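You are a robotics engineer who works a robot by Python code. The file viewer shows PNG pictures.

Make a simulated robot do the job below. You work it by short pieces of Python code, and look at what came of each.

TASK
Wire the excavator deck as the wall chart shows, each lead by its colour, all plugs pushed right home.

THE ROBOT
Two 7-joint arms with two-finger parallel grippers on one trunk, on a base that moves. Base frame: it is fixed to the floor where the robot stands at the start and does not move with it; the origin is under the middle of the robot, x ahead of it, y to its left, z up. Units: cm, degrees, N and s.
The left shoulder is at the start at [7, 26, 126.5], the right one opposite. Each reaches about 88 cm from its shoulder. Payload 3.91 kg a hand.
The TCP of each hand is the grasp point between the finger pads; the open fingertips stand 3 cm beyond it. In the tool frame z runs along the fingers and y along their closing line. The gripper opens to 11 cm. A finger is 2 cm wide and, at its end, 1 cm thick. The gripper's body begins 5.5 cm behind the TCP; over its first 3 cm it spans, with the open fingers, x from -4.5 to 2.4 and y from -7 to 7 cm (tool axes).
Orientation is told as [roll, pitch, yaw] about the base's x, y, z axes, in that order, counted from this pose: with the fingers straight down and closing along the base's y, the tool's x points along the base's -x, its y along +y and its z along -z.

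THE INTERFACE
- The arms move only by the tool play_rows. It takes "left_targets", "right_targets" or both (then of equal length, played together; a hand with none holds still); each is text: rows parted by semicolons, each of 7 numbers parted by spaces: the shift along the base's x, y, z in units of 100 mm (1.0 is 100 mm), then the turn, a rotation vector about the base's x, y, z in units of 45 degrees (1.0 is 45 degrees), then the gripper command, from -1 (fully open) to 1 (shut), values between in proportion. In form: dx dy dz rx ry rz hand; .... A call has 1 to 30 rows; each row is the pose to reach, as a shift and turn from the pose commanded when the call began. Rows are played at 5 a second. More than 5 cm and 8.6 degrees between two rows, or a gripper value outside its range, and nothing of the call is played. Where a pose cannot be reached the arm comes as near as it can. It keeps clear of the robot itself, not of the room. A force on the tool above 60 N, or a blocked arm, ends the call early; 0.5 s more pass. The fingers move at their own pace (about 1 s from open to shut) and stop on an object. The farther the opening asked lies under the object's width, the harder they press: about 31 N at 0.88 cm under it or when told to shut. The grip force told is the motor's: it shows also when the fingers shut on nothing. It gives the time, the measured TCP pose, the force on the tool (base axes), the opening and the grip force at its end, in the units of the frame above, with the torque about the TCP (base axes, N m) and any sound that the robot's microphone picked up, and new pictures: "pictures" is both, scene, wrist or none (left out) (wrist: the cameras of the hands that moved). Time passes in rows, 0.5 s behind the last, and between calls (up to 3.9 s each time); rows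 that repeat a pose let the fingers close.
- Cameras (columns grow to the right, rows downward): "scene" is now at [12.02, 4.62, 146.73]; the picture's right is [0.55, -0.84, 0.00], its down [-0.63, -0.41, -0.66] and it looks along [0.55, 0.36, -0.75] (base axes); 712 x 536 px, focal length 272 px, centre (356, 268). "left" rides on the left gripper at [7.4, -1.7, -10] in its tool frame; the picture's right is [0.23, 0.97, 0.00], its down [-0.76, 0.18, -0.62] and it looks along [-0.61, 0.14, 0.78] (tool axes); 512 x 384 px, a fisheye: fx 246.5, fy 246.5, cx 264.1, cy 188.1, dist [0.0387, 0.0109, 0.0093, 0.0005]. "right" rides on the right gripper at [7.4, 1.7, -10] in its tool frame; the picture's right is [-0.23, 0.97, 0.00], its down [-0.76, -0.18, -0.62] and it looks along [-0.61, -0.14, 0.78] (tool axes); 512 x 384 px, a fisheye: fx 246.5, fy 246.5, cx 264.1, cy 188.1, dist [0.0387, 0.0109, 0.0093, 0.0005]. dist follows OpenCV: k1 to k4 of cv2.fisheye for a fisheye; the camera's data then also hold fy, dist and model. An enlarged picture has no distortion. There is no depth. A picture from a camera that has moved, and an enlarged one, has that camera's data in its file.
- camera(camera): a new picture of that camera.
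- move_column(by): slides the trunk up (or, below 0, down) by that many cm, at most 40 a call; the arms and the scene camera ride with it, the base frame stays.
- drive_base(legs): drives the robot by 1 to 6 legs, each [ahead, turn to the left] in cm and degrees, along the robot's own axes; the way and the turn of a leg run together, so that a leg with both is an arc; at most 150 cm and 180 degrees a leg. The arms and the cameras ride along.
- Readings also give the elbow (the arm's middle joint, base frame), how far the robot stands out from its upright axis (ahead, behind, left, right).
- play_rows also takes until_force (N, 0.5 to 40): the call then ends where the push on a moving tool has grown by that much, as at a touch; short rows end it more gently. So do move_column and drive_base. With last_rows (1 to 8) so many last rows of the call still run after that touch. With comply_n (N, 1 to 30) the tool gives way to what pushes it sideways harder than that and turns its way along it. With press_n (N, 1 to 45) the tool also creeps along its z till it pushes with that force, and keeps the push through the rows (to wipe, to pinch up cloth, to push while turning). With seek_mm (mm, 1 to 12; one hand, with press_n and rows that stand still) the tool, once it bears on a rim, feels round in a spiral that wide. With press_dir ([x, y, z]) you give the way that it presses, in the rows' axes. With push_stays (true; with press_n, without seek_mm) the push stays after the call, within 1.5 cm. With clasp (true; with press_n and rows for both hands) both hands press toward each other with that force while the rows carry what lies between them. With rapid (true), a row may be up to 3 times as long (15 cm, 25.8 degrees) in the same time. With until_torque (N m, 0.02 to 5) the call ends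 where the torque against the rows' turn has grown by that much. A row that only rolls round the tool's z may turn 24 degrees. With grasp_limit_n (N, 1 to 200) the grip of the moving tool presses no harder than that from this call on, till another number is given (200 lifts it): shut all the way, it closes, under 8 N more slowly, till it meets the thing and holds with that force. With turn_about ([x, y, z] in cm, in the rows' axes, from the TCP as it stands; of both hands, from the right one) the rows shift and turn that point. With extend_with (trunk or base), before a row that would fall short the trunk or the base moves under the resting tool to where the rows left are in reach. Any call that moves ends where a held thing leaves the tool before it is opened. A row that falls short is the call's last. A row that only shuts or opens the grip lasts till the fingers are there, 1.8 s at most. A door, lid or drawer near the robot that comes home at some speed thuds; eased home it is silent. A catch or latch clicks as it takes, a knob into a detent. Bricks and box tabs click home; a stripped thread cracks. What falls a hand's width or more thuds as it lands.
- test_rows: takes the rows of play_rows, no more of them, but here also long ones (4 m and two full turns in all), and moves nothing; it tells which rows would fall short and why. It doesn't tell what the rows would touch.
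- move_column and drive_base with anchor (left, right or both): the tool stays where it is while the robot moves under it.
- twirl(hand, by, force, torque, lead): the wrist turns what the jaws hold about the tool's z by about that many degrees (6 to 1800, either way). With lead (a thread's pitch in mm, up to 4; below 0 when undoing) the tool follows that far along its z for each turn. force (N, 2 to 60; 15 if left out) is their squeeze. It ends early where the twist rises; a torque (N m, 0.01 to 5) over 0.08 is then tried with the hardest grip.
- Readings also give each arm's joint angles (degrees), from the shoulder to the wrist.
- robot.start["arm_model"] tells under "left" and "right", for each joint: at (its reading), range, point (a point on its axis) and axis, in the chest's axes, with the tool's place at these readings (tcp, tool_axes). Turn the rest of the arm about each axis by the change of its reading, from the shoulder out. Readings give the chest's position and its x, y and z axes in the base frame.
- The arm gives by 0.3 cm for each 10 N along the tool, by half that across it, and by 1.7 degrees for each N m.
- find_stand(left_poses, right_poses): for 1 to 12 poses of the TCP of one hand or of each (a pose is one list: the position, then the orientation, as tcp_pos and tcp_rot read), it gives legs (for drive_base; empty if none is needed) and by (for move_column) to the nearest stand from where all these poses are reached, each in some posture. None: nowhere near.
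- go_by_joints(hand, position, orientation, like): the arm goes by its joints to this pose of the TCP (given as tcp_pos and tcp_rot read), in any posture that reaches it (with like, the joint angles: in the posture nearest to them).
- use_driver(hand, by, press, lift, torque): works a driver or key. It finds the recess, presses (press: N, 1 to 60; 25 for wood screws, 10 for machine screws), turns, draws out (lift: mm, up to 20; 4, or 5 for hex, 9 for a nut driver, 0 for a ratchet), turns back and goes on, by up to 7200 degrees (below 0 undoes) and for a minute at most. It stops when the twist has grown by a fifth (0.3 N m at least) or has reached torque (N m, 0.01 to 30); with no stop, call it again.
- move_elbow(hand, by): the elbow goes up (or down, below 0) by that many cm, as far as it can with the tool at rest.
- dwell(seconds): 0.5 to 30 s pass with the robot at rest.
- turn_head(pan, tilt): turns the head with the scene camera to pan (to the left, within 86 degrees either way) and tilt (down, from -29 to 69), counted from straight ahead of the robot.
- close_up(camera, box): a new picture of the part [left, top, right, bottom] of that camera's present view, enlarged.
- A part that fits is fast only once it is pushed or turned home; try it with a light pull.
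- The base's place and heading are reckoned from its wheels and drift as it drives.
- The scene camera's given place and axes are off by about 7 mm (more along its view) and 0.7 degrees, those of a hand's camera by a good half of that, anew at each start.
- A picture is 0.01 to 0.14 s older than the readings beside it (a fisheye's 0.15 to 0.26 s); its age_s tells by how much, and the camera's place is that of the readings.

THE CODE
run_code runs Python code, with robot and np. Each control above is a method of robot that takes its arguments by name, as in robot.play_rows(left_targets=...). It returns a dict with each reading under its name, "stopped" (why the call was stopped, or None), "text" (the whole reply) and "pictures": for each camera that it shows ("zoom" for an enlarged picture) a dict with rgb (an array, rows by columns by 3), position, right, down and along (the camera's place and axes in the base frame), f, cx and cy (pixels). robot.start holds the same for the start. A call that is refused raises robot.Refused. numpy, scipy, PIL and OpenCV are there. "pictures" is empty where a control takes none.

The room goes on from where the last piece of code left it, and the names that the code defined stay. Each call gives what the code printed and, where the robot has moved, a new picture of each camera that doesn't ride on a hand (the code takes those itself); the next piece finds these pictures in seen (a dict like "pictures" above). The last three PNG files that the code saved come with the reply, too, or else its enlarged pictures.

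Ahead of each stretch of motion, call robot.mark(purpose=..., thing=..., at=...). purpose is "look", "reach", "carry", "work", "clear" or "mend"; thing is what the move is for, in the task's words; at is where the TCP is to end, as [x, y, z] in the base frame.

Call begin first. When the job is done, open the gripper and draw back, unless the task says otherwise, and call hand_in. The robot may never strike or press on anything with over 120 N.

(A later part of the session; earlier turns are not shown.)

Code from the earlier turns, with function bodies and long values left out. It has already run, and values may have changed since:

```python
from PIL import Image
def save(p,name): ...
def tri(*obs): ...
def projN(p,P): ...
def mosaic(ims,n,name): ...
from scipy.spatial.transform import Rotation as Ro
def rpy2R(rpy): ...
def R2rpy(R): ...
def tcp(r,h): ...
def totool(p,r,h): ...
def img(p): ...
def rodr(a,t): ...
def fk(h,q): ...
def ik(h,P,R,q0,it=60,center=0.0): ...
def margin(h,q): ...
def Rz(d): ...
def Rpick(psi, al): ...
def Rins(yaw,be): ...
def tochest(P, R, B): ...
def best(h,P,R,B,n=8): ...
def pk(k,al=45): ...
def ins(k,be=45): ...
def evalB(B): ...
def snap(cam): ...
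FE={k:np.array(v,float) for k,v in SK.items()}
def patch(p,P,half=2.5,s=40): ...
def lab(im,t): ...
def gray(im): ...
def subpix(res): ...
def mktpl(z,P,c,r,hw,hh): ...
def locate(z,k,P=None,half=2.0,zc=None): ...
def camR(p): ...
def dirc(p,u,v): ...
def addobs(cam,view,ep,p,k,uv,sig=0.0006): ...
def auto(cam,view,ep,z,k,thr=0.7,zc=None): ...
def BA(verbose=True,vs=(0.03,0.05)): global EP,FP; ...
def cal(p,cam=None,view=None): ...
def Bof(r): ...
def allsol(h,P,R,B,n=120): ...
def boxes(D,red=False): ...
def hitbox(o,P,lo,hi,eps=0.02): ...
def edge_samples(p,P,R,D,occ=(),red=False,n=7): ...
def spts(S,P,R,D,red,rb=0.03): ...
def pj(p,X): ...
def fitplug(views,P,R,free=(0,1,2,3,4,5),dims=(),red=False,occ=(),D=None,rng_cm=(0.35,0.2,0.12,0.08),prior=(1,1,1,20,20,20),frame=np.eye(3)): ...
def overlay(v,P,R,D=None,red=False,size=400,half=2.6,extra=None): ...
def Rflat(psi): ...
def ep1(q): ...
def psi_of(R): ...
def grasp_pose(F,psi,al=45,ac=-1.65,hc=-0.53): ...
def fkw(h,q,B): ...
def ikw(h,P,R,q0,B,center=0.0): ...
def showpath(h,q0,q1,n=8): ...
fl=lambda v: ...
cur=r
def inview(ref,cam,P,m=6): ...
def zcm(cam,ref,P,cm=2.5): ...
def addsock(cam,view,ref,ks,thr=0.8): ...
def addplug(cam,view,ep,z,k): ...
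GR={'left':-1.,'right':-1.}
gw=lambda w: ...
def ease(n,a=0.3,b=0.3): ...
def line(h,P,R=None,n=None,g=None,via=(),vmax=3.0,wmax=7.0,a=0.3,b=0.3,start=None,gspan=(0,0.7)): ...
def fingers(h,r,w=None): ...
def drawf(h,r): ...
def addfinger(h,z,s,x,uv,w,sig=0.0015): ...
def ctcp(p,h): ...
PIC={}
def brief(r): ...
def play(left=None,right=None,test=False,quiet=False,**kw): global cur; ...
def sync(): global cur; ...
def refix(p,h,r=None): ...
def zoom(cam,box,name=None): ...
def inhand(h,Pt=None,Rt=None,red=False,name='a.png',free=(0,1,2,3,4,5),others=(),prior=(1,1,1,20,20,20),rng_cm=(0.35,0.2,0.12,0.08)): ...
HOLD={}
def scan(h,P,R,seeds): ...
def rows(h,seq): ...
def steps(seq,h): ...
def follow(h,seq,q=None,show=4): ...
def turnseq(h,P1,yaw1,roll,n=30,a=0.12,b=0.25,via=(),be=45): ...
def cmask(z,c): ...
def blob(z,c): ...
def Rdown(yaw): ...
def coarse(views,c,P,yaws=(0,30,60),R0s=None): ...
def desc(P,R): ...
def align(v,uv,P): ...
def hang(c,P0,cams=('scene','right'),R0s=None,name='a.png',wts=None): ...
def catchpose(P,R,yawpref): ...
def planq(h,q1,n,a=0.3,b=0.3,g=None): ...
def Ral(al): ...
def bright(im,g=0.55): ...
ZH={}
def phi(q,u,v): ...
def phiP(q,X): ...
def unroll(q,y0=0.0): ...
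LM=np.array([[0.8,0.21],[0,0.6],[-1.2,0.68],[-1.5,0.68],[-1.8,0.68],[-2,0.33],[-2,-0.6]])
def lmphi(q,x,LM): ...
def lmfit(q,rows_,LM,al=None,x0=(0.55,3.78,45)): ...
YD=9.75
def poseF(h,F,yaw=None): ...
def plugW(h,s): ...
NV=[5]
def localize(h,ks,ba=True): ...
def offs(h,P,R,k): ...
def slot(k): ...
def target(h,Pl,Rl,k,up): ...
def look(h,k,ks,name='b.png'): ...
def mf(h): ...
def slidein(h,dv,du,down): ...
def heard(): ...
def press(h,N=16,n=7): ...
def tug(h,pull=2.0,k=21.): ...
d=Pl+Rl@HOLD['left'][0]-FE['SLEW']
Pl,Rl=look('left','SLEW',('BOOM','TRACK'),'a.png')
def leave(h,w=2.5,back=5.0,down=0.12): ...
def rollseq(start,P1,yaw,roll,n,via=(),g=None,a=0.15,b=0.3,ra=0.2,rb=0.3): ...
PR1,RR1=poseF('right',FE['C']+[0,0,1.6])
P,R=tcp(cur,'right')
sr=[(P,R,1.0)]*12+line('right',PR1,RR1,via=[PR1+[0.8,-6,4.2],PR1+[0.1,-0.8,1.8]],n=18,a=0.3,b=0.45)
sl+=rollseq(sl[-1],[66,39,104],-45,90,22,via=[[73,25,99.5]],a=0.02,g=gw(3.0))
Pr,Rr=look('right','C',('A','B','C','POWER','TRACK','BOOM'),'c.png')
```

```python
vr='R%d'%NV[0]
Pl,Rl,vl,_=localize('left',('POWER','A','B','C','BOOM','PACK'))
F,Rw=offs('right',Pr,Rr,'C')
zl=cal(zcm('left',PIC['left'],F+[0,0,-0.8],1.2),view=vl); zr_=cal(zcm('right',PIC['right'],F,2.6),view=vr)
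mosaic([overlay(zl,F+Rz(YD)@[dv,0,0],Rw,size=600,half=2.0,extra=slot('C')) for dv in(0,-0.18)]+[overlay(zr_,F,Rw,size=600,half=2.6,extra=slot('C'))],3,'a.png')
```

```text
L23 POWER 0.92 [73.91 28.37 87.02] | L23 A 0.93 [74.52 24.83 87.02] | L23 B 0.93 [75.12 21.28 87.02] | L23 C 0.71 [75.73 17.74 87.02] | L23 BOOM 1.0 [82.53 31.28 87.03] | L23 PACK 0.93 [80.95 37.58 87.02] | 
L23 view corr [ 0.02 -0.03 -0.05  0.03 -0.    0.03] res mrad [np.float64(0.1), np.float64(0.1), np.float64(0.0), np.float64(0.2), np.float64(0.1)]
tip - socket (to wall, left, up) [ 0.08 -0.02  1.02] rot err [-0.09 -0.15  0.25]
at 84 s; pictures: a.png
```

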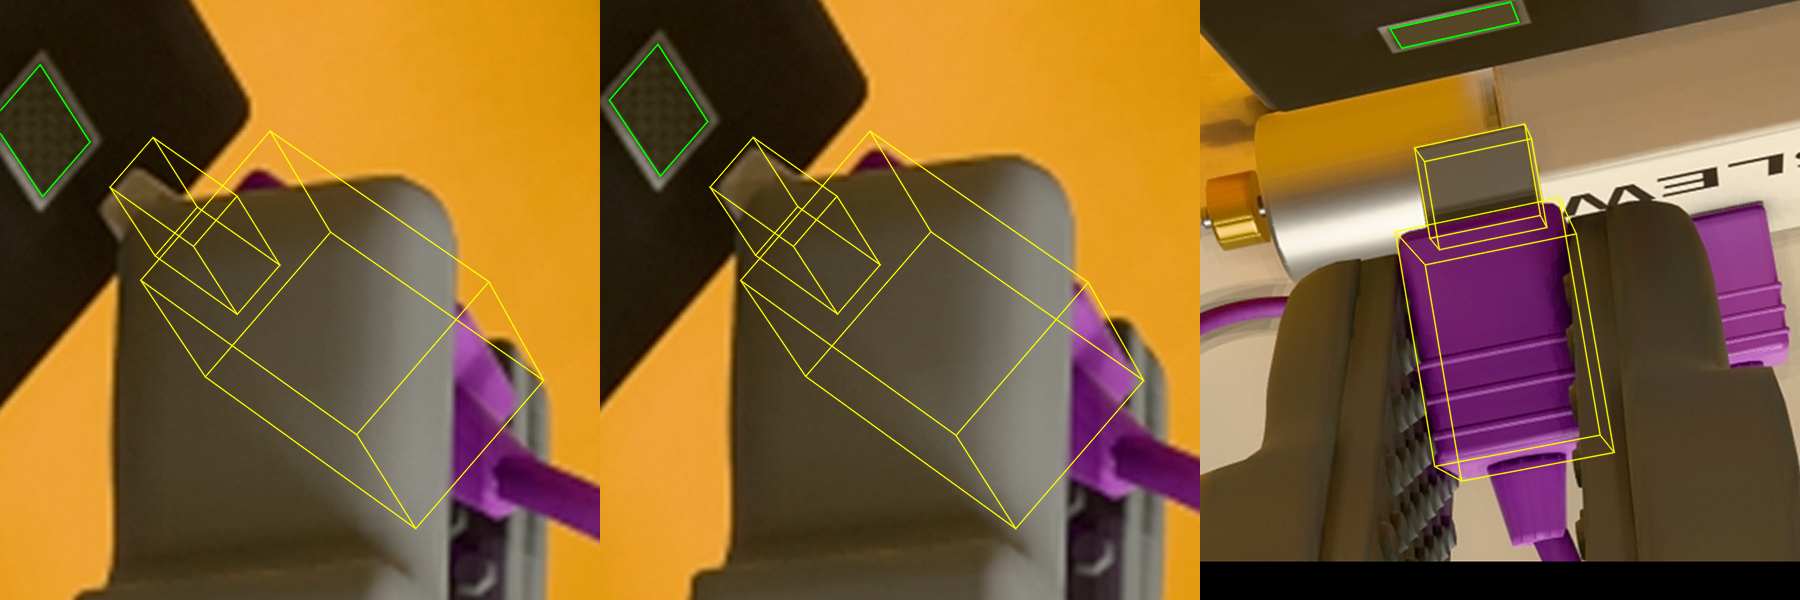

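```python
def closer(h,d):
    q=totool(cal(PIC[h],h),cur,h); Pt,Rt=HOLD[h]; v=q['position']-Pt; v[1]=0; HOLD[h]=(Pt+d*v/np.linalg.norm(v),Rt); print(HOLD[h][0])
closer('right',0.21); offs('right',Pr,Rr,'C')
robot.mark(purpose='work',thing='push the purple plug into receiver socket C',at=fl(tcp(cur,'right')[0]+[0,0,-1.9]))
slidein('right',0.12,0.02,1.4)
Pr,Rr=look('right','C',('A','B','POWER','TRACK','BOOM'),'c.png')
```

```text
[ 0.84 -0.02  3.28]
tip - socket (to wall, left, up) [-0.12 -0.02  1.07] rot err [-0.09 -0.15  0.25]
slide [ 0.23  0.05 -1.12] [0.7, -0.2, -0.3] stopped in row 10 (right hand): the force on the tool changed by as much as was asked; the commanded pose now lies on the row's line, as far along as the tool got []
R24 A 0.9 [74.64 24.82 87.03] | R24 B 0.87 [75.24 21.28 87.03] | R24 POWER 0.89 [74.03 28.35 87.03] | R24 TRACK 0.92 [86.25 11.15 87.04] | R24 BOOM 0.99 [82.84 31.36 87.04] | 
R24 view corr [ 0.07  0.02 -0.08  0.11 -0.02 -0.01] res mrad [np.float64(0.0), np.float64(0.2), np.float64(0.1), np.float64(0.2), np.float64(0.4)]
tip - socket (to wall, left, up) [-0.01  0.05 -0.16] rot err [-0.16 -0.14  0.27]
at 86 s; pictures: scene, c.png
```

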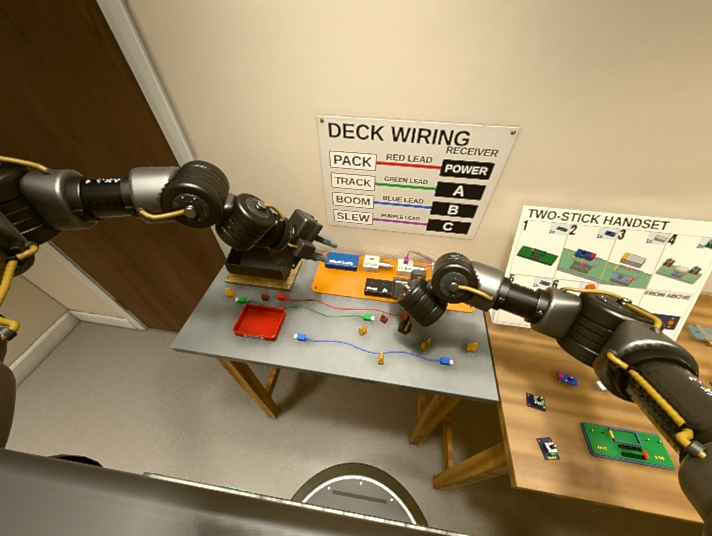

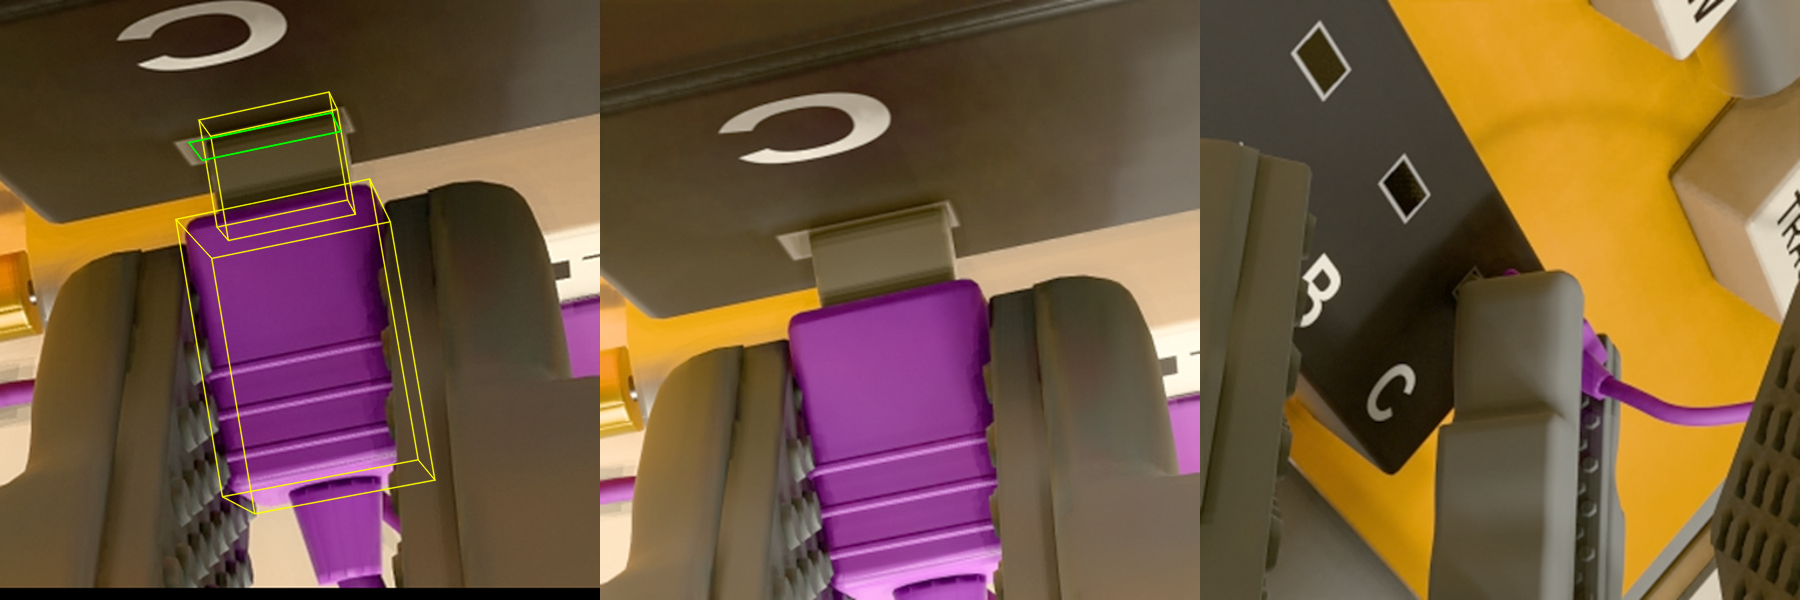

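```python
def press(h,N=16,n=7,dv=0,du=0):
    P,R=tcp(cur,h); d=Rz(YD)@np.array([dv,du,0]); play(**{h:[(P+d,R,1.0)]*n},press_n=N,press_dir=[0,0,-1],quiet=True); print('press',tcp(cur,h)[0]-P,cur[h+'_ft_force'],cur['stopped'],heard())
press('right',du=-0.08,n=9)
Pr,Rr=look('right','C',('A','B','POWER','BOOM'),'c.png')
```

```text
press [-0.13  0.06 -0.72] [-1.0, -2.5, 14.9] None ['heard: snap']
R25 A 0.87 [74.47 24.89 87.03] | R25 B 0.83 [75.08 21.37 87.03] | R25 POWER 0.84 [73.85 28.39 87.02] | R25 BOOM 0.99 [82.35 31.21 87.04] | 
R25 view corr [-0.05  0.02 -0.   -0.03  0.02  0.04] res mrad [np.float64(0.1), np.float64(0.1), np.float64(0.1), np.float64(0.2)]
tip - socket (to wall, left, up) [-0.01  0.01 -0.83] rot err [-0.03 -1.03  0.08]
at 88 s; pictures: scene, c.png
```

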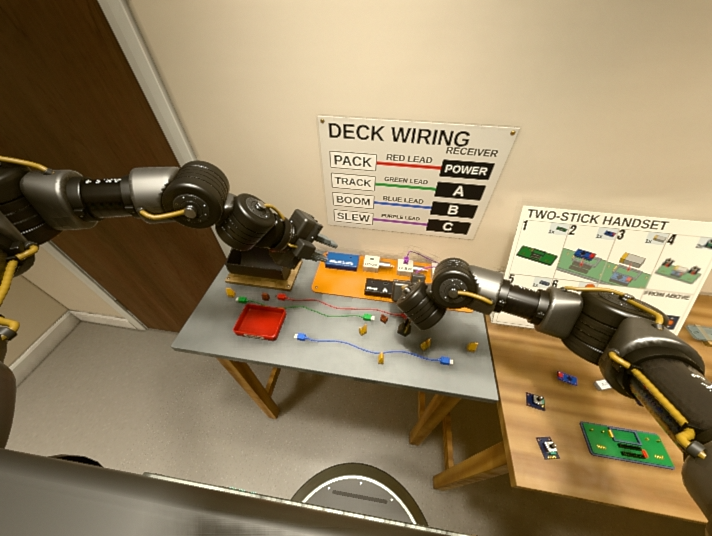

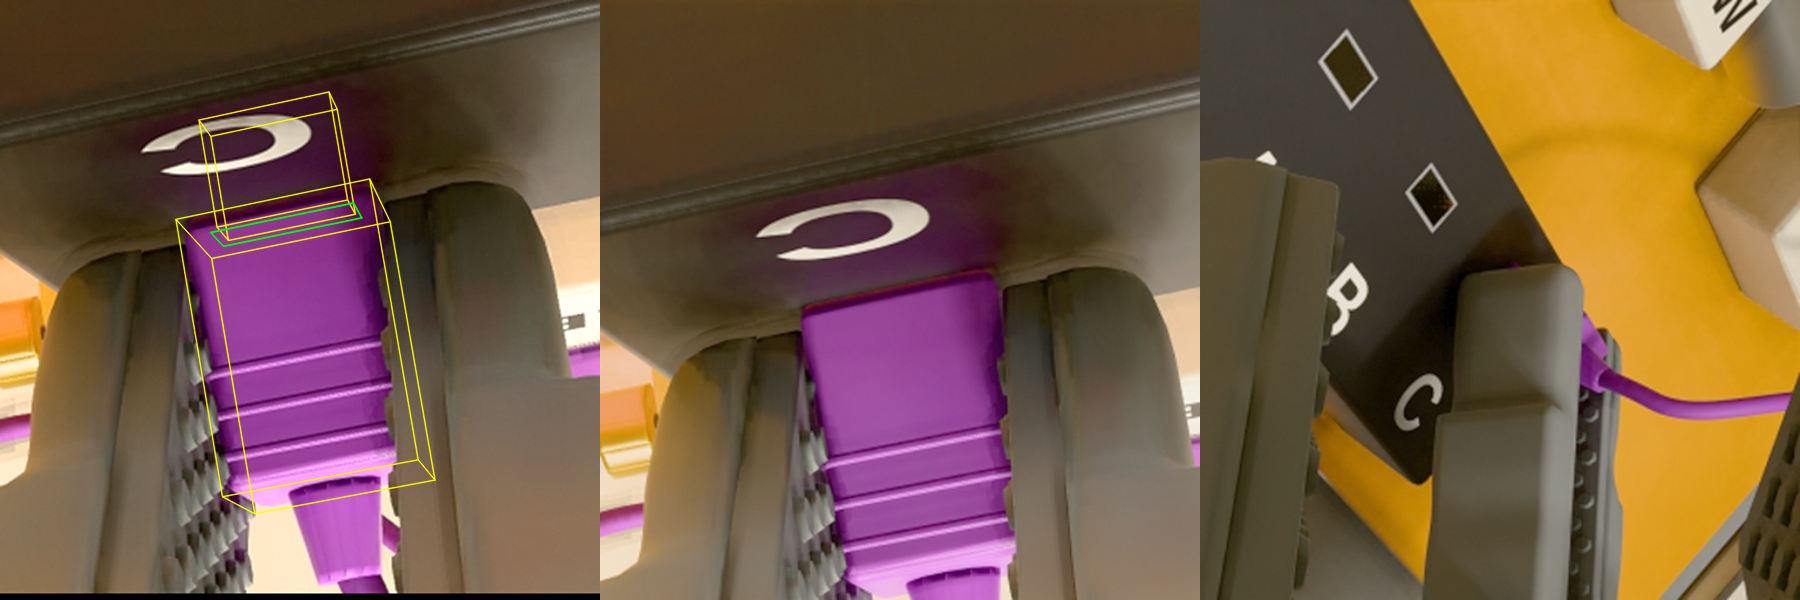

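```python
tug('right',pull=2,k=19)
Pr,Rr=look('right','C',('A','B','POWER','BOOM'),'c.png')
```

```text
tug 0.89 [ 0.06 -0.07  0.07] [ 1.66  1.34 -4.83] None []
R26 A 0.87 [74.58 24.88 87.03] | R26 B 0.85 [75.17 21.33 87.03] | R26 POWER 0.87 [73.96 28.42 87.02] | R26 BOOM 0.99 [82.46 31.22 87.04] | 
R26 view corr [ 0.02 -0.02  0.   -0.06  0.01  0.03] res mrad [np.float64(0.2), np.float64(0.1), np.float64(0.1), np.float64(0.3)]
tip - socket (to wall, left, up) [-0.01  0.   -0.82] rot err [-0.08  0.05  0.32]
at 90 s; pictures: scene, c.png
```

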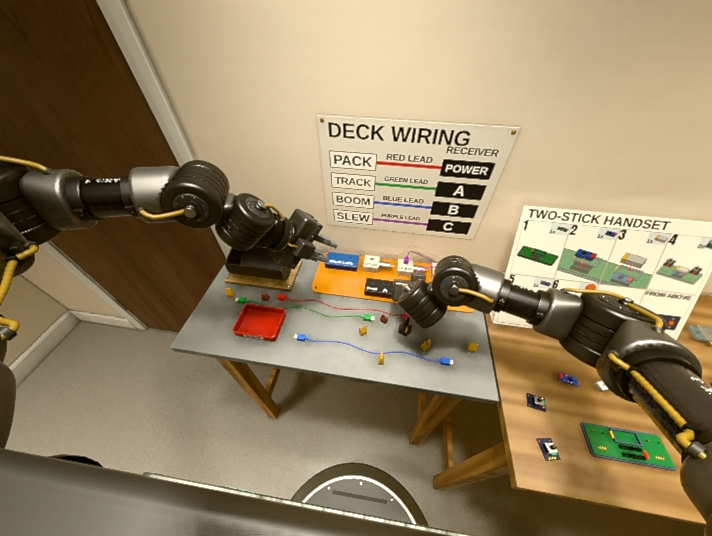

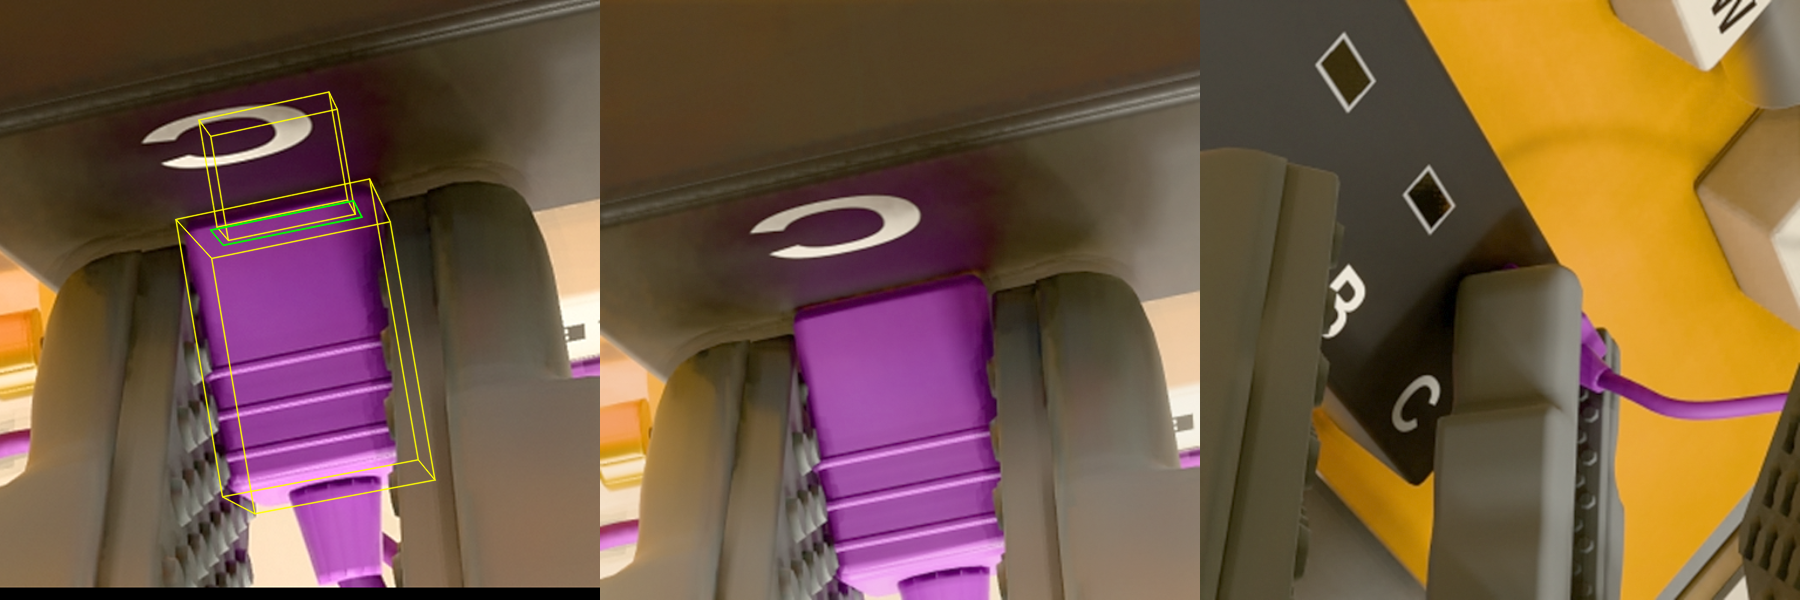

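```python
sr=leave('right',down=0.2); sr=[(sr[0][0],sr[0][1],1.0)]+sr
WR=np.array([68,-8,103.]); sr+=line('right',WR,Rins(55,47),via=[[67.5,11,99.5]],start=sr[-1],n=16,a=0.02,b=0.4,g=gw(4.0))
P,R=tcp(cur,'left'); Pg,Rg=grasp_pose(FE['bR'],-80.3); Pg[2]=87.02; print(Pg)
def toward(h,P1,R1,roll,n,via=(),g=None,a=0.2,b=0.35,rn=None,start=None):
    P0,R0_=tcp(cur,h) if start is None else start[:2]; Rm=R0_@Rz(roll); rv=Ro.from_matrix(R1@Rm.T).as_rotvec()
    ps=line(h,P1,n=n,a=a,b=b,via=via,g=g,start=start); rn=rn or n; w=np.r_[ease(rn,0.2,0.25),np.ones(n-rn)]
    return [(p[0],Ro.from_rotvec(rv*s).as_matrix()@R0_@Rz(roll*s),p[2]) for p,s in zip(ps,w)]
sl=[(P,R,GR['left'])]*6+toward('left',Pg+[0,0,1.6],Rg,90,24,via=[[59,27,102],Pg+[-0.3,2.5,8]],g=gw(2.7),rn=20,a=0.4,b=0.3)
print(steps(sl,'left'),steps(sr,'right')); follow('left',sl); follow('right',sr)
print([round(np.linalg.norm(a[0]-b[0])) for a,b in zip(sl,sr+[sr[-1]]*9)])
t=play(left=sl,right=sr,test=True)
```

```text
[58.08  8.19 87.02]
(30, np.float64(2.6766704795227616), np.float64(8.121599564085214)) (23, np.float64(2.352176725681317), np.float64(3.5101595674535018))
3 [ 66.  39. 104.] [ 90.  45. -97. 118. -42. -20.  17.] 0.0
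7 [ 66.  39. 104.] [ 90.  45. -97. 118. -41. -20.  13.] 0.01
11 [ 63.  35. 103.] [ 90.  43. -99. 120. -38. -16. -13.] 0.0
15 [ 59.  28. 102.] [  89.   36. -101.  123.  -36.  -17.  -39.] 0.0
19 [ 58.  18. 100.] [  86.   22. -102.  117.  -34.  -17.  -66.] 0.0
23 [58. 10. 94.] [  81.   10. -107.  104.  -28.  -12.  -94.] 0.0
27 [58.  8. 89.] [  76.    6. -110.   96.  -25.  -10. -102.] 0.01
3 [73. 17. 90.] [ 60.  17. -81.  97. -61. -75. 141.] 0.0
7 [69. 16. 95.] [ 29.   5. -28. 112. -81. -93. 106.] 0.0
11 [ 67.   9. 100.] [ 11. -22.   6. 131. -22. -95.  -8.] 0.01
15 [ 67.   1. 103.] [  21.   15.  -25.  135.   72. -111.  -61.] 1.19
16 [ 67.  -1. 103.] [  19.   15.  -20.  136.   72. -111.  -67.] 2.72
17 [ 67.  -3. 103.] [  18.   14.  -17.  136.   72. -111.  -72.] 4.07
18 [ 68.  -5. 103.] [  17.   14.  -14.  136.   72. -111.  -76.] 5.2
19 [ 68.  -6. 103.] [  17.   14.  -12.  136.   72. -111.  -80.] 6.09
20 [ 68.  -7. 103.] [  16.   14.  -11.  136.   72. -111.  -82.] 6.72
21 [ 68.  -8. 103.] [  16.   14.  -10.  136.   72. -111.  -83.] 7.1
22 [ 68.  -8. 103.] [  16.   14.  -10.  136.   72. -111.  -84.] 7.23
[27, 27, 27, 27, 26, 26, 25, 25, 25, 25, 26, 26, 27, 27, 28, 28, 28, 28, 27, 26, 25, 24, 23, 23, 23, 23, 23, 24, 24, 24]
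right hand would fall short: row 16, 17, 18, 19, 20, 21, 22, 23, 24, 25, 26, 27, 28, 29, 30 (row 16: joint 6 at its end (1 is at the shoulder); short by 0.7 cm and 1.0 degrees; another posture of the arm reaches the last pose; with extend_with the robot looks for a place from which the rows are in reach)
at 90 s; pictures: scene
```

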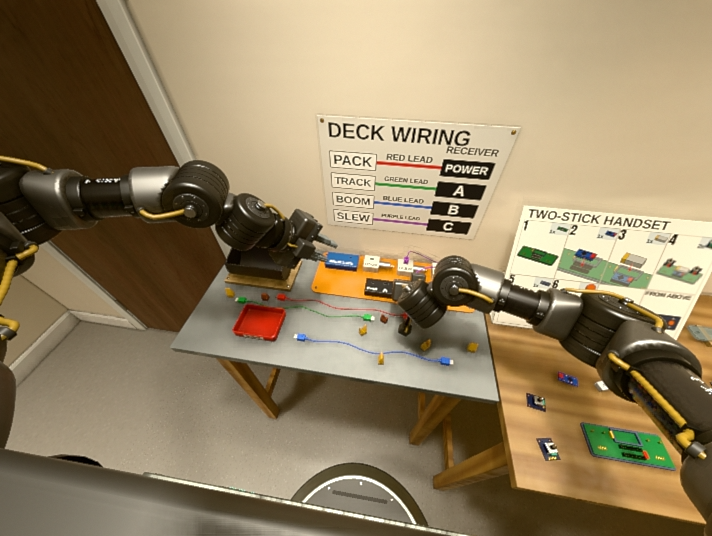

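```python
def planq(h,q1,n,a=0.3,b=0.3,g=None,start=None,q0=None):
    q0=np.array(cur[h+'_joint angles'] if q0 is None else q0); B=Bof(cur); P0,R0_=tcp(cur,h) if start is None else start[:2]; p0,r0,_=fkw(h,q0,B); g0=GR[h] if start is None else start[2]; g=g0 if g is None else g
    out=[]
    for s in ease(n,a,b):
        p,r,_=fkw(h,q0+(np.array(q1)-q0)*s,B); out.append((p+(P0-p0)*(1-s),r,g0+(g-g0)*s))
    return out
B=Bof(cur)
sr=leave('right',down=0.2,back=3.0); sr=[(sr[0][0],sr[0][1],1.0)]+sr
qa,_=follow('right',sr,show=0); print(qa)
for WR,yaw in(([69,-8,103.],60),([70,-7,102.],65)):
    q1,e=ikw('right',np.array(WR),Rins(yaw,47),[70,65,-80,125,-45,-20,90],B); print(q1,e)
s2=planq('right',q1,17,a=0.1,b=0.4,g=gw(4.0),start=sr[-1],q0=qa)
for p,R,g in s2[::2]: print(p.round(1),R2rpy(R).round(0))
sr2=sr+s2; print(steps(sr2,'right')); follow('right',sr2)
print([round(np.linalg.norm(a[0]-b[0])) for a,b in zip(sl,sr2+[sr2[-1]]*9)])
t=play(left=sl,right=sr2,test=True)
```

```text
[ 51.75  14.45 -64.76 100.28 -81.05 -81.78 146.56]
[ 70.34  74.28 -76.99 120.64 -40.62  -2.48  82.  ] 0.00013055973629460193
[ 70.18  71.34 -77.5  116.   -41.03   1.87  76.72] 0.00027712969059881423
[71.9 16.4 91.3] [ -1. -48.  12.]
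[73.1 11.9 90.5] [ -4. -42.  20.]
[73.9  7.6 90.7] [ -4. -37.  27.]
[74.   3.6 91.9] [ -2. -35.  34.]
[73.6  0.  94. ] [  1. -36.  41.]
[72.5 -3.1 97. ] [  2. -39.  50.]
[71.3 -5.3 99.6] [  2. -43.  58.]
[ 70.3  -6.6 101.4] [  1. -46.  63.]
[ 70.  -7. 102.] [ -0. -47.  65.]
(24, np.float64(2.411867438127272), np.float64(5.133205184603551))
3 [74. 17. 90.] [ 61.  18. -82.  97. -59. -74. 141.] 0.0
7 [72. 16. 91.] [ 52.  16. -65. 101. -81. -80. 146.] 0.0
11 [74.  8. 91.] [ 57.  33. -68. 105. -68. -55. 123.] 0.0
15 [74.  0. 94.] [ 57.  49. -62. 110. -61. -30. 100.] 0.0
19 [ 71.  -5. 100.] [ 55.  64. -57. 114. -54.  -7.  81.] 0.0
23 [ 70.  -7. 102.] [ 54.  69. -55. 116. -50.   1.  75.] 0.0
[27, 27, 27, 27, 27, 26, 26, 26, 28, 30, 31, 32, 33, 33, 33, 32, 31, 30, 29, 27, 25, 24, 23, 22, 22, 23, 23, 23, 23, 23]
every row is in reach
at 90 s; pictures: scene
```

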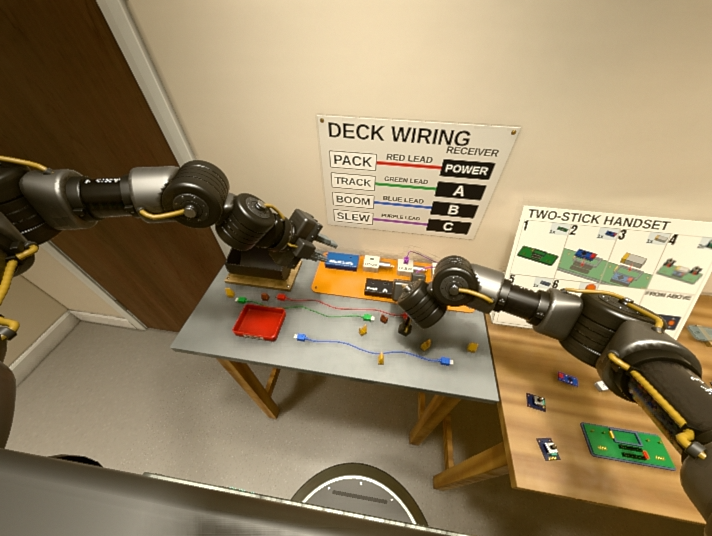

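```python
from scipy.spatial.transform import RotationSpline
from scipy.interpolate import CubicSpline
def keys(h,K,n,g=None,a=0.3,b=0.35,start=None,rw=0.25,gspan=(0,0.7)):
    P0,R0_=tcp(cur,h) if start is None else start[:2]; g0=GR[h] if start is None else start[2]; g=g0 if g is None else g
    Ps=np.array([P0]+[k[0] for k in K],float); Rs=Ro.from_matrix([R0_]+[k[1] for k in K])
    d=np.hypot(np.linalg.norm(np.diff(Ps,axis=0),axis=1),rw*np.degrees((Rs[1:]*Rs[:-1].inv()).magnitude())); t=np.r_[0,np.cumsum(d)]/d.sum()
    f=CubicSpline(t,Ps,bc_type='natural'); rs=RotationSpline(t,Rs)
    return [(f(min(s,1)),rs(min(s,1)).as_matrix(),g0+(g-g0)*np.clip(((i+1)/n-gspan[0])/(gspan[1]-gspan[0]),0,1)) for i,s in enumerate(ease(n,a,b))]
WR=np.array([70,-7,102.])
s2=keys('right',[([70.3,14.5,93.8],Rins(30,44)),([69.6,4,98.5],Rins(52,45)),(WR,Rins(65,47))],17,g=gw(4.0),a=0.08,start=sr[-1],gspan=(0.4,1))
sr2=sr+s2; print(steps(sr2,'right')); follow('right',sr2,show=2)
def tipv(s): # how far the fingertips stay in front of the socket row
    p,R,g=s; w=5.5*(1-g)/2
    return max((Rz(-YD)@(p+R@[x,y,3]-FE['C']))[0] for x in(-1,1) for y in(-w-1.1,w+1.1))
print([round(tipv(s),1) for s in sr2])
t=play(left=sl,right=sr2,test=True)
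```

```text
(24, np.float64(2.3261222616941843), np.float64(7.870485555417461))
1 [74. 17. 90.] [ 61.  18. -83.  96. -57. -73. 140.] 0.01
3 [74. 17. 90.] [ 61.  18. -82.  97. -59. -74. 141.] 0.0
5 [72. 17. 91.] [ 56.  16. -73.  99. -70. -78. 144.] 0.01
7 [71. 17. 92.] [ 53.  16. -66. 102. -80. -78. 145.] 0.01
9 [70. 15. 94.] [ 59.  27. -71. 111. -67. -62. 129.] 0.0
11 [70. 12. 95.] [ 60.  35. -69. 116. -62. -49. 116.] 0.0
13 [70.  8. 97.] [ 59.  44. -66. 120. -57. -38. 104.] 0.0
15 [70.  4. 99.] [ 57.  53. -63. 121. -53. -28.  95.] 0.0
17 [ 70.  -1. 100.] [ 57.  60. -61. 120. -50. -17.  87.] 0.0
19 [ 70.  -4. 101.] [ 56.  66. -59. 118. -49.  -7.  80.] 0.0
21 [ 70.  -6. 102.] [ 56.  69. -59. 116. -49.  -1.  76.] 0.0
23 [ 70.  -7. 102.] [ 56.  69. -58. 116. -49.   1.  75.] 0.0
[np.float64(1.0), np.float64(1.0), np.float64(1.0), np.float64(0.7), np.float64(0.2), np.float64(-0.5), np.float64(-1.3), np.float64(-1.4), np.float64(-1.9), np.float64(-2.3), np.float64(-2.8), np.float64(-3.3), np.float64(-3.7), np.float64(-4.1), np.float64(-4.4), np.float64(-4.7), np.float64(-5.0), np.float64(-5.2), np.float64(-5.4), np.float64(-5.6), np.float64(-5.7), np.float64(-5.7), np.float64(-5.7), np.float64(-5.7)]
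every row is in reach
at 90 s; pictures: scene
```

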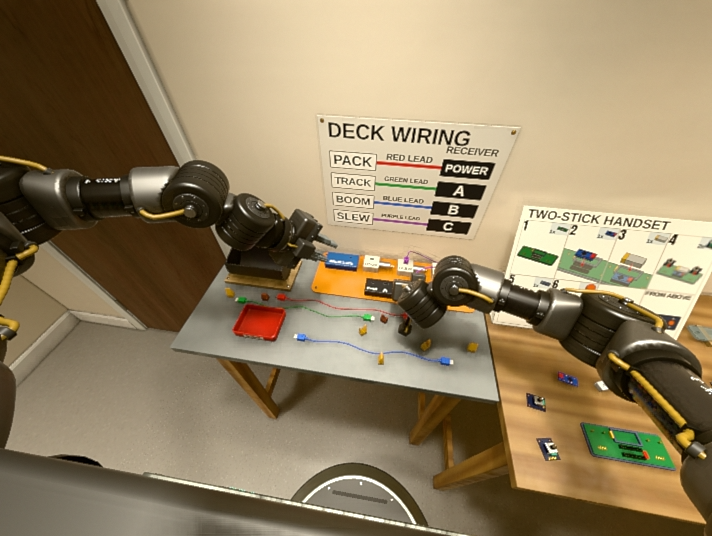

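```python
robot.mark(purpose='reach',thing='blue lead, first plug (right hand lets go of the C plug)',at=fl(Pg))
play(left=sl,right=sr2)
def ontable(k,name='a.png'):
    z=cal(zcm('left',PIC['left'],FE[k],3.2)); P,R,D,y,e=fitplug([z],FE[k],Rz(-80),free=(0,1,5),red=k[0]=='r',rng_cm=(0.5,0.3,0.15,0.08)); print(k,P,round(psi_of(R),1),y,e)
    Image.fromarray(overlay(z,P,R,size=600,half=3.4,red=k[0]=='r',extra=drawf('left',cur))).save(name); return P,psi_of(R)
Pb,psi=ontable('bR')
zoom('scene',[320,200,520,390],'b.png'); mosaic([PIC['left']['rgb'],PIC['right']['rgb']],2,'c.png')
```

```text
left [58.05  8.09 88.56] [ 0.1 45.  99.9] F [0.3, 0.4, -0.3] w 2.84 g 0.0 q [  75.    5. -109.   95.  -25.  -11. -103.]
right [ 70.07  -6.97 102.16] [ -0.  -47.   64.5] F [0.3, 0.0, 0.7] w 3.97 g 0.1 q [ 52.  68. -52. 116. -52.  -0.  75.]
t 96.6 stopped None chest [13.44, 14.07, 126.42] []
bR [58.57  5.08 84.59] -81.5 [-0.03 -0.09  0.    0.    0.   -1.51] 0.006655136854525974
at 97 s; pictures: scene, a.png, b.png, c.png
```

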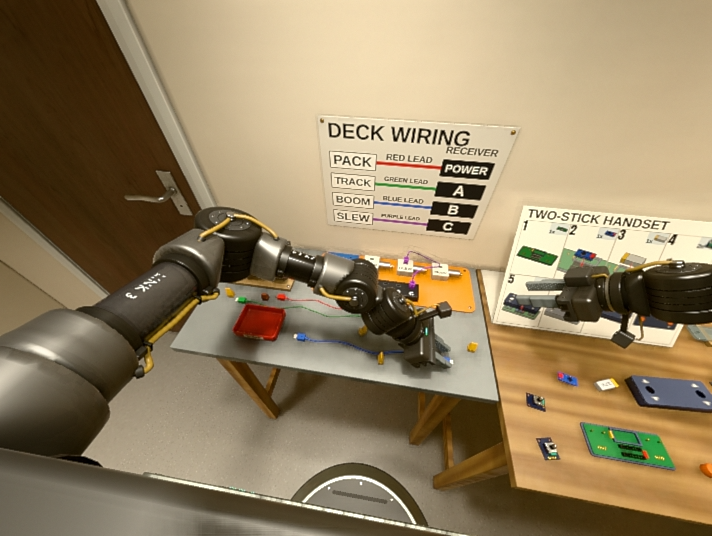

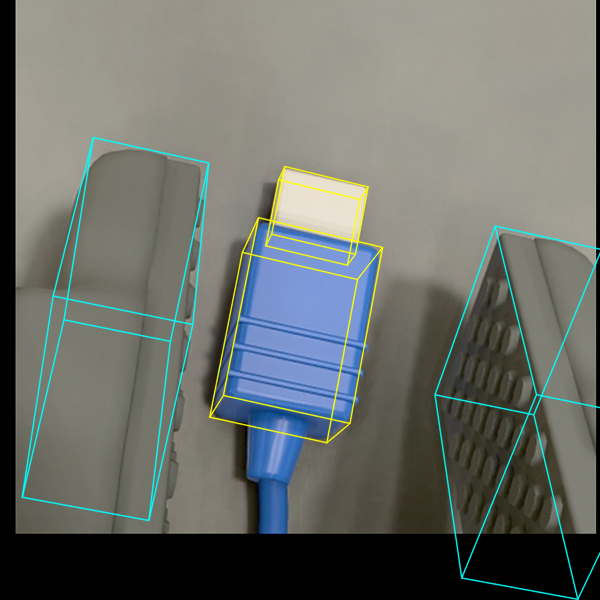

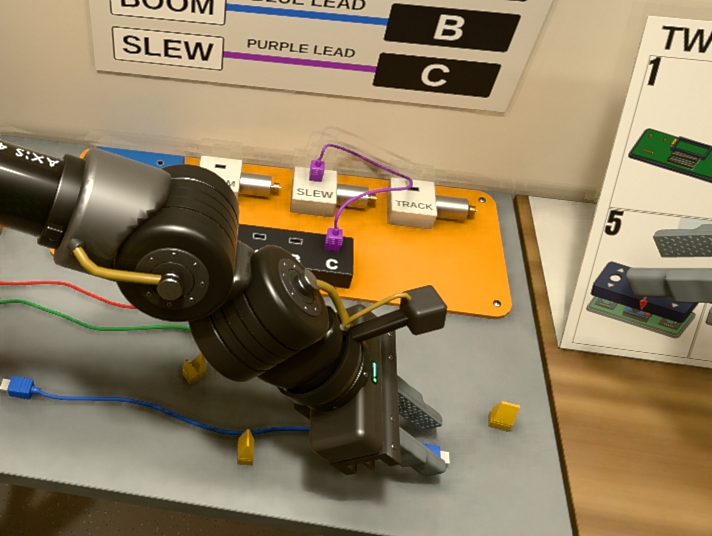

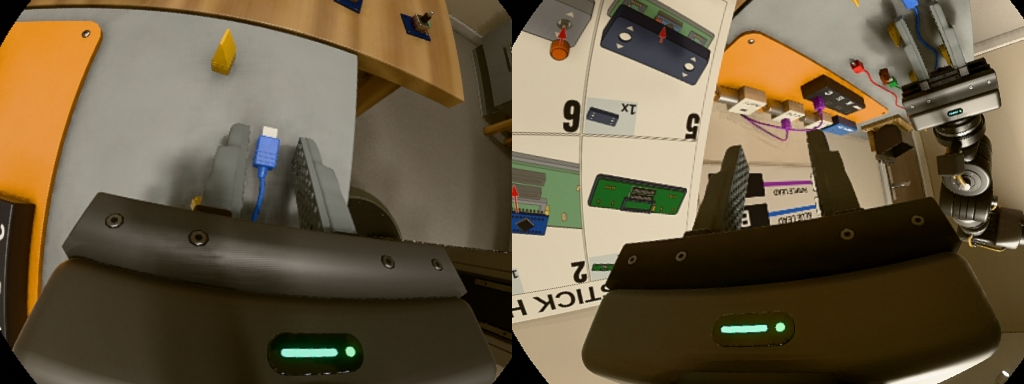

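```python
def grab(P,psi,z=87.0,ac=-1.68):
    Pg,Rg=grasp_pose(P,psi,ac=ac); Pg[2]=z
    play(left=line('left',Pg,Rg,n=5,a=0.2,b=0.6),until_force=3,quiet=True); print('down',tcp(cur,'left')[0],cur['left_ft_force'],cur['stopped'])
    P,R=tcp(cur,'left'); up=0.06 if cur['stopped'] or cur['left_ft_force'][2]>2 else 0
    play(left=[(P+[0,0,up],R,1.0)]*2)
grab(Pb,-80.7)
def showhold(h,name='a.png'):
    P,R=tcp(cur,h); z=cal(zcm(h,PIC[h],P+R@[0,0,3.1],2.3)); ZH[h]=totool(z,cur,h); im=unroll(ZH[h]); Image.fromarray(im).save(name); return im
showhold('left');
```

```text
down [58.    8.21 87.11] [0.8, 0.1, 0.0] None
left [58.02  8.18 87.09] [ 0.1 45.  99.3] F [-0.1, 0.1, 0.1] w 1.29 g 31.3 q [  73.    5. -110.   93.  -24.  -10. -105.]
right [ 70.07  -6.99 102.14] [  0.  -47.   64.4] F [-1.2, -1.0, 0.1] w 3.97 g 0.0 q [ 52.  68. -52. 116. -52.  -0.  75.]
t 99.1 stopped None chest [13.44, 14.06, 126.42] []
at 99 s; pictures: scene, a.png
```

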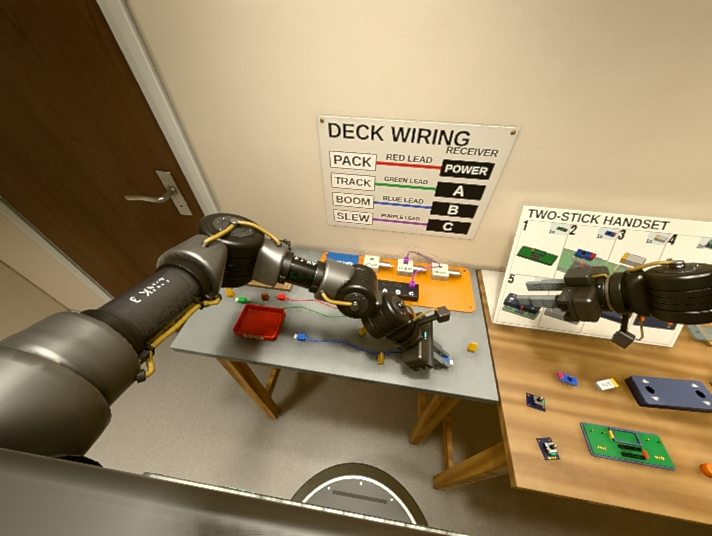

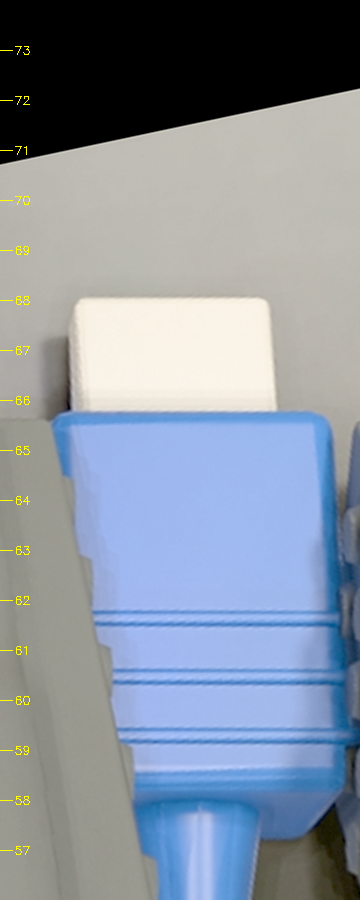

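```python
x,f,sd=lmfit(ZH['left'],[297,411,620,679,738,802,838],LM); print(x,f)
x,f,sd=lmfit(ZH['left'],[297,411,620,679,738,802,838],LM,45); print(x,f)
HOLD['left']=(np.array([x[0],0,x[1]]),Ral(45)); closer('left',0.09)
P,R=tcp(cur,'left')
def peel(k,other,top=126,n=24,roll=-30,r0=33.0,back=5):
    P,R=tcp(cur,'left'); A=FE[other]-2*Rz(99)[:,0]; rear=P+R@(HOLD['left'][0]-2*HOLD['left'][1][:,0]); off=P-rear
    d=rear-A; d[2]=0; r=np.linalg.norm(d); d/=r
    via=[A+off+rr*(np.cos(np.radians(t))*d+[0,0,np.sin(np.radians(t))]) for t,rr in((12,r-1.2),(35,r-2.2),(58,r-1.5))]
    end=A+off+back*d; end[2]=top
    via.append((via[-1]+end)/2+[0,0,-1.0]-1.5*d)
    s=line('left',end,via=via,n=n,a=0.25,b=0.3); m=7
    return [(p,R@Rz(roll*max(0,(i-(n-m-1))/m)**1.3),g) for i,(p,_,g) in enumerate(s)]
s1=peel('bR','bL',back=8); print(steps(s1,'left')); follow('left',s1,show=3)
t=play(left=s1,test=True)
```

```text
[ 0.39  3.82 45.39] [-0.27  0.49 -0.21 -0.33  0.33 -0.12  0.11]
[ 0.38  3.83 45.01] [ 0.2   0.38 -0.6  -0.74 -0.08 -0.13  1.07  0.21]
[0.42 0.   3.75]
(24, np.float64(2.7641604126908557), np.float64(5.447799149841391))
2 [58.  9. 89.] [  75.    7. -109.   96.  -25.  -10. -103.] 0.01
5 [58. 11. 95.] [  82.   10. -106.  104.  -29.  -10.  -97.] 0.0
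8 [ 57.  14. 102.] [  90.   16. -102.  113.  -33.   -7.  -90.] 0.0
11 [ 56.  19. 109.] [ 98.  25. -99. 120. -37.  -0. -85.] 0.0
14 [ 55.  25. 114.] [105.  35. -97. 124. -39.   9. -84.] 0.0
17 [ 55.  31. 120.] [111.  43. -94. 125. -42.  21. -81.] 0.0
20 [ 54.  32. 124.] [116.  46. -92. 122. -45.  28. -68.] 0.0
23 [ 54.  33. 126.] [118.  46. -90. 121. -46.  31. -52.] 0.01
every row is in reach
at 99 s; pictures: scene
```

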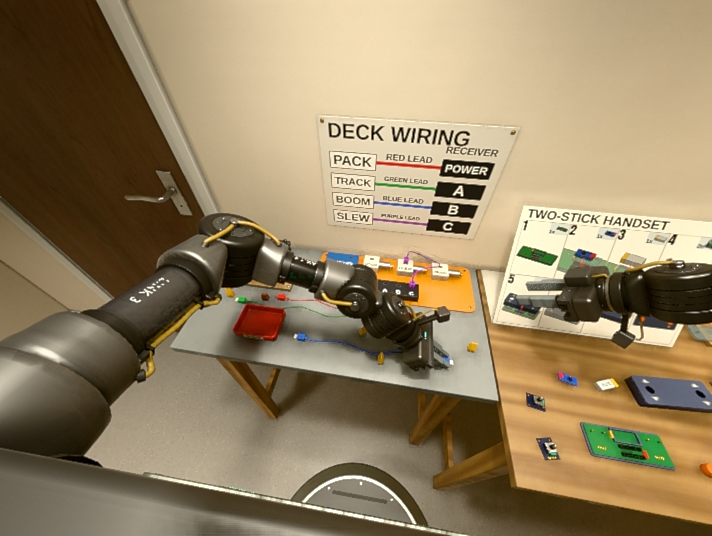

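```python
s1=[(p+[0.7*np.sin(np.pi*min(1,(i+1)/20)),0,0],R,g) for i,(p,R,g) in enumerate(s1)]
robot.mark(purpose='carry',thing='blue lead',at=[64.5,30,125.5])
play(left=s1); zoom('scene',[200,130,500,400],'a.png')
s2=turnseq('left',[64.5,30,125.5],-38,-150,n=29); print(steps(s2,'left')); follow('left',s2,show=7)
t=play(left=s2,test=True)
if 'every row is in reach' in t['text']:
    play(left=s2); zoom('scene',[230,100,530,400],'b.png'); save(PIC['right'],'c.png')
```

```text
left [ 54.39  32.75 125.87] [ 26.5  37.8 138.4] F [0.5, 0.9, -0.5] w 1.29 g 31.0 q [118.  46. -90. 121. -46.  31. -52.]
right [ 70.07  -6.96 102.14] [ -0.  -47.   64.5] F [0.3, -0.3, -0.5] w 3.97 g 0.1 q [ 52.  68. -52. 116. -52.  -0.  75.]
t 104.3 stopped None chest [13.56, 14.05, 126.4] []
(29, np.float64(0.4430408608567238), np.float64(7.721960469624694))
6 [ 57.  32. 126.] [117.  44. -89. 122. -47.  23. -11.] 0.0
13 [ 60.  31. 126.] [116.  41. -88. 121. -51.  12.  44.] 0.0
20 [ 63.  31. 126.] [116.  36. -87. 120. -56.   3. 100.] 0.0
27 [ 64.  30. 126.] [116.  32. -87. 118. -60.  -3. 134.] 0.0
every row is in reach
left [ 64.37  30.13 125.62] [ -0.3 -45.1 -38. ] F [1.2, -0.9, 0.3] w 1.29 g 30.9 q [116.  32. -87. 118. -60.  -3. 135.]
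right [ 70.08  -6.96 102.14] [ -0.  -47.   64.4] F [-0.2, 0.2, -0.2] w 3.97 g 0.1 q [ 52.  68. -52. 116. -52.  -0.  75.]
t 112.5 stopped None chest [13.57, 14.06, 126.43] []
at 114 s; pictures: scene, a.png, b.png, c.png
```

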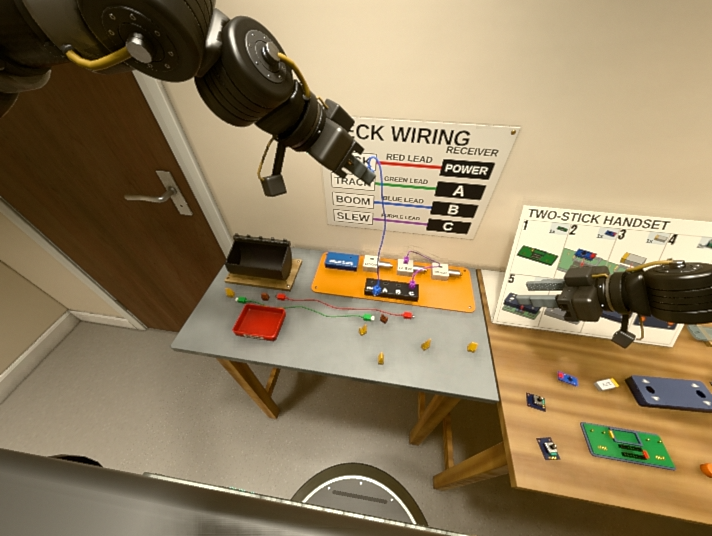

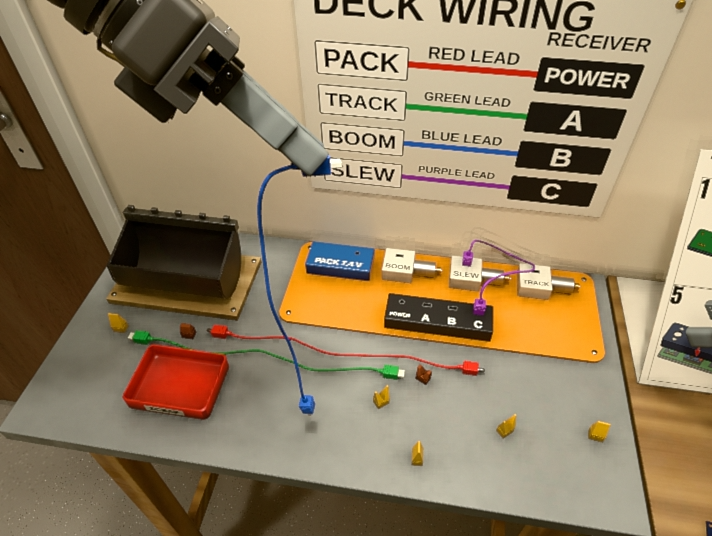

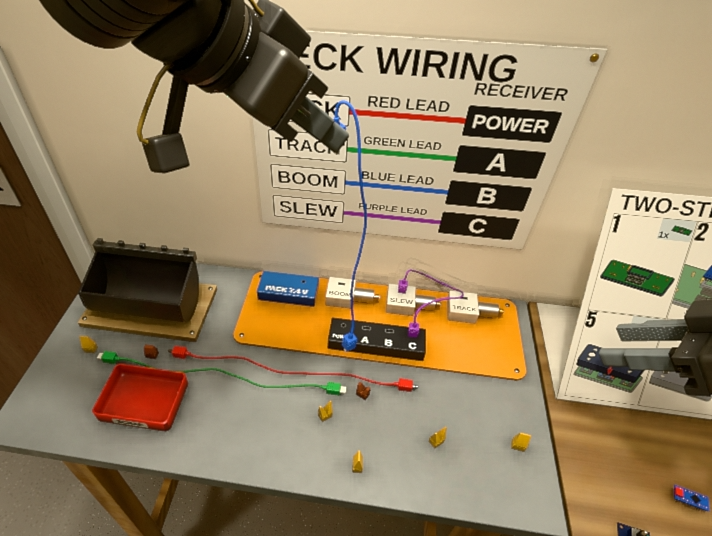

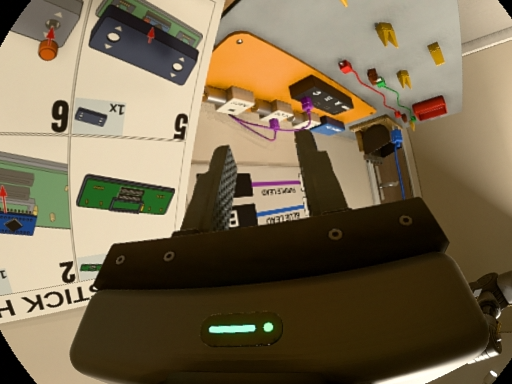

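```python
sync()
Pb,e=tri((cal(PIC['scene'],'scene'),377.3,291),(cal(PIC['right'],'right'),397,139)); print(Pb,e)
res=hang('b',Pb)
```

```text
[64.02 24.99 96.21] [0.26, 0.26]
blob [65.81 25.43 95.26] [0.01, 0.01]
0.249 P [65.83 25.49 94.24] axis [ 0.01  0.05 -1.  ] tilt 2.8 yaw 48.7 0.009
0.249 P [65.86 25.59 94.31] axis [ 0.04  0.22 -0.97] tilt 12.9 yaw -48.9 0.025
at 115 s; pictures: a.png
```

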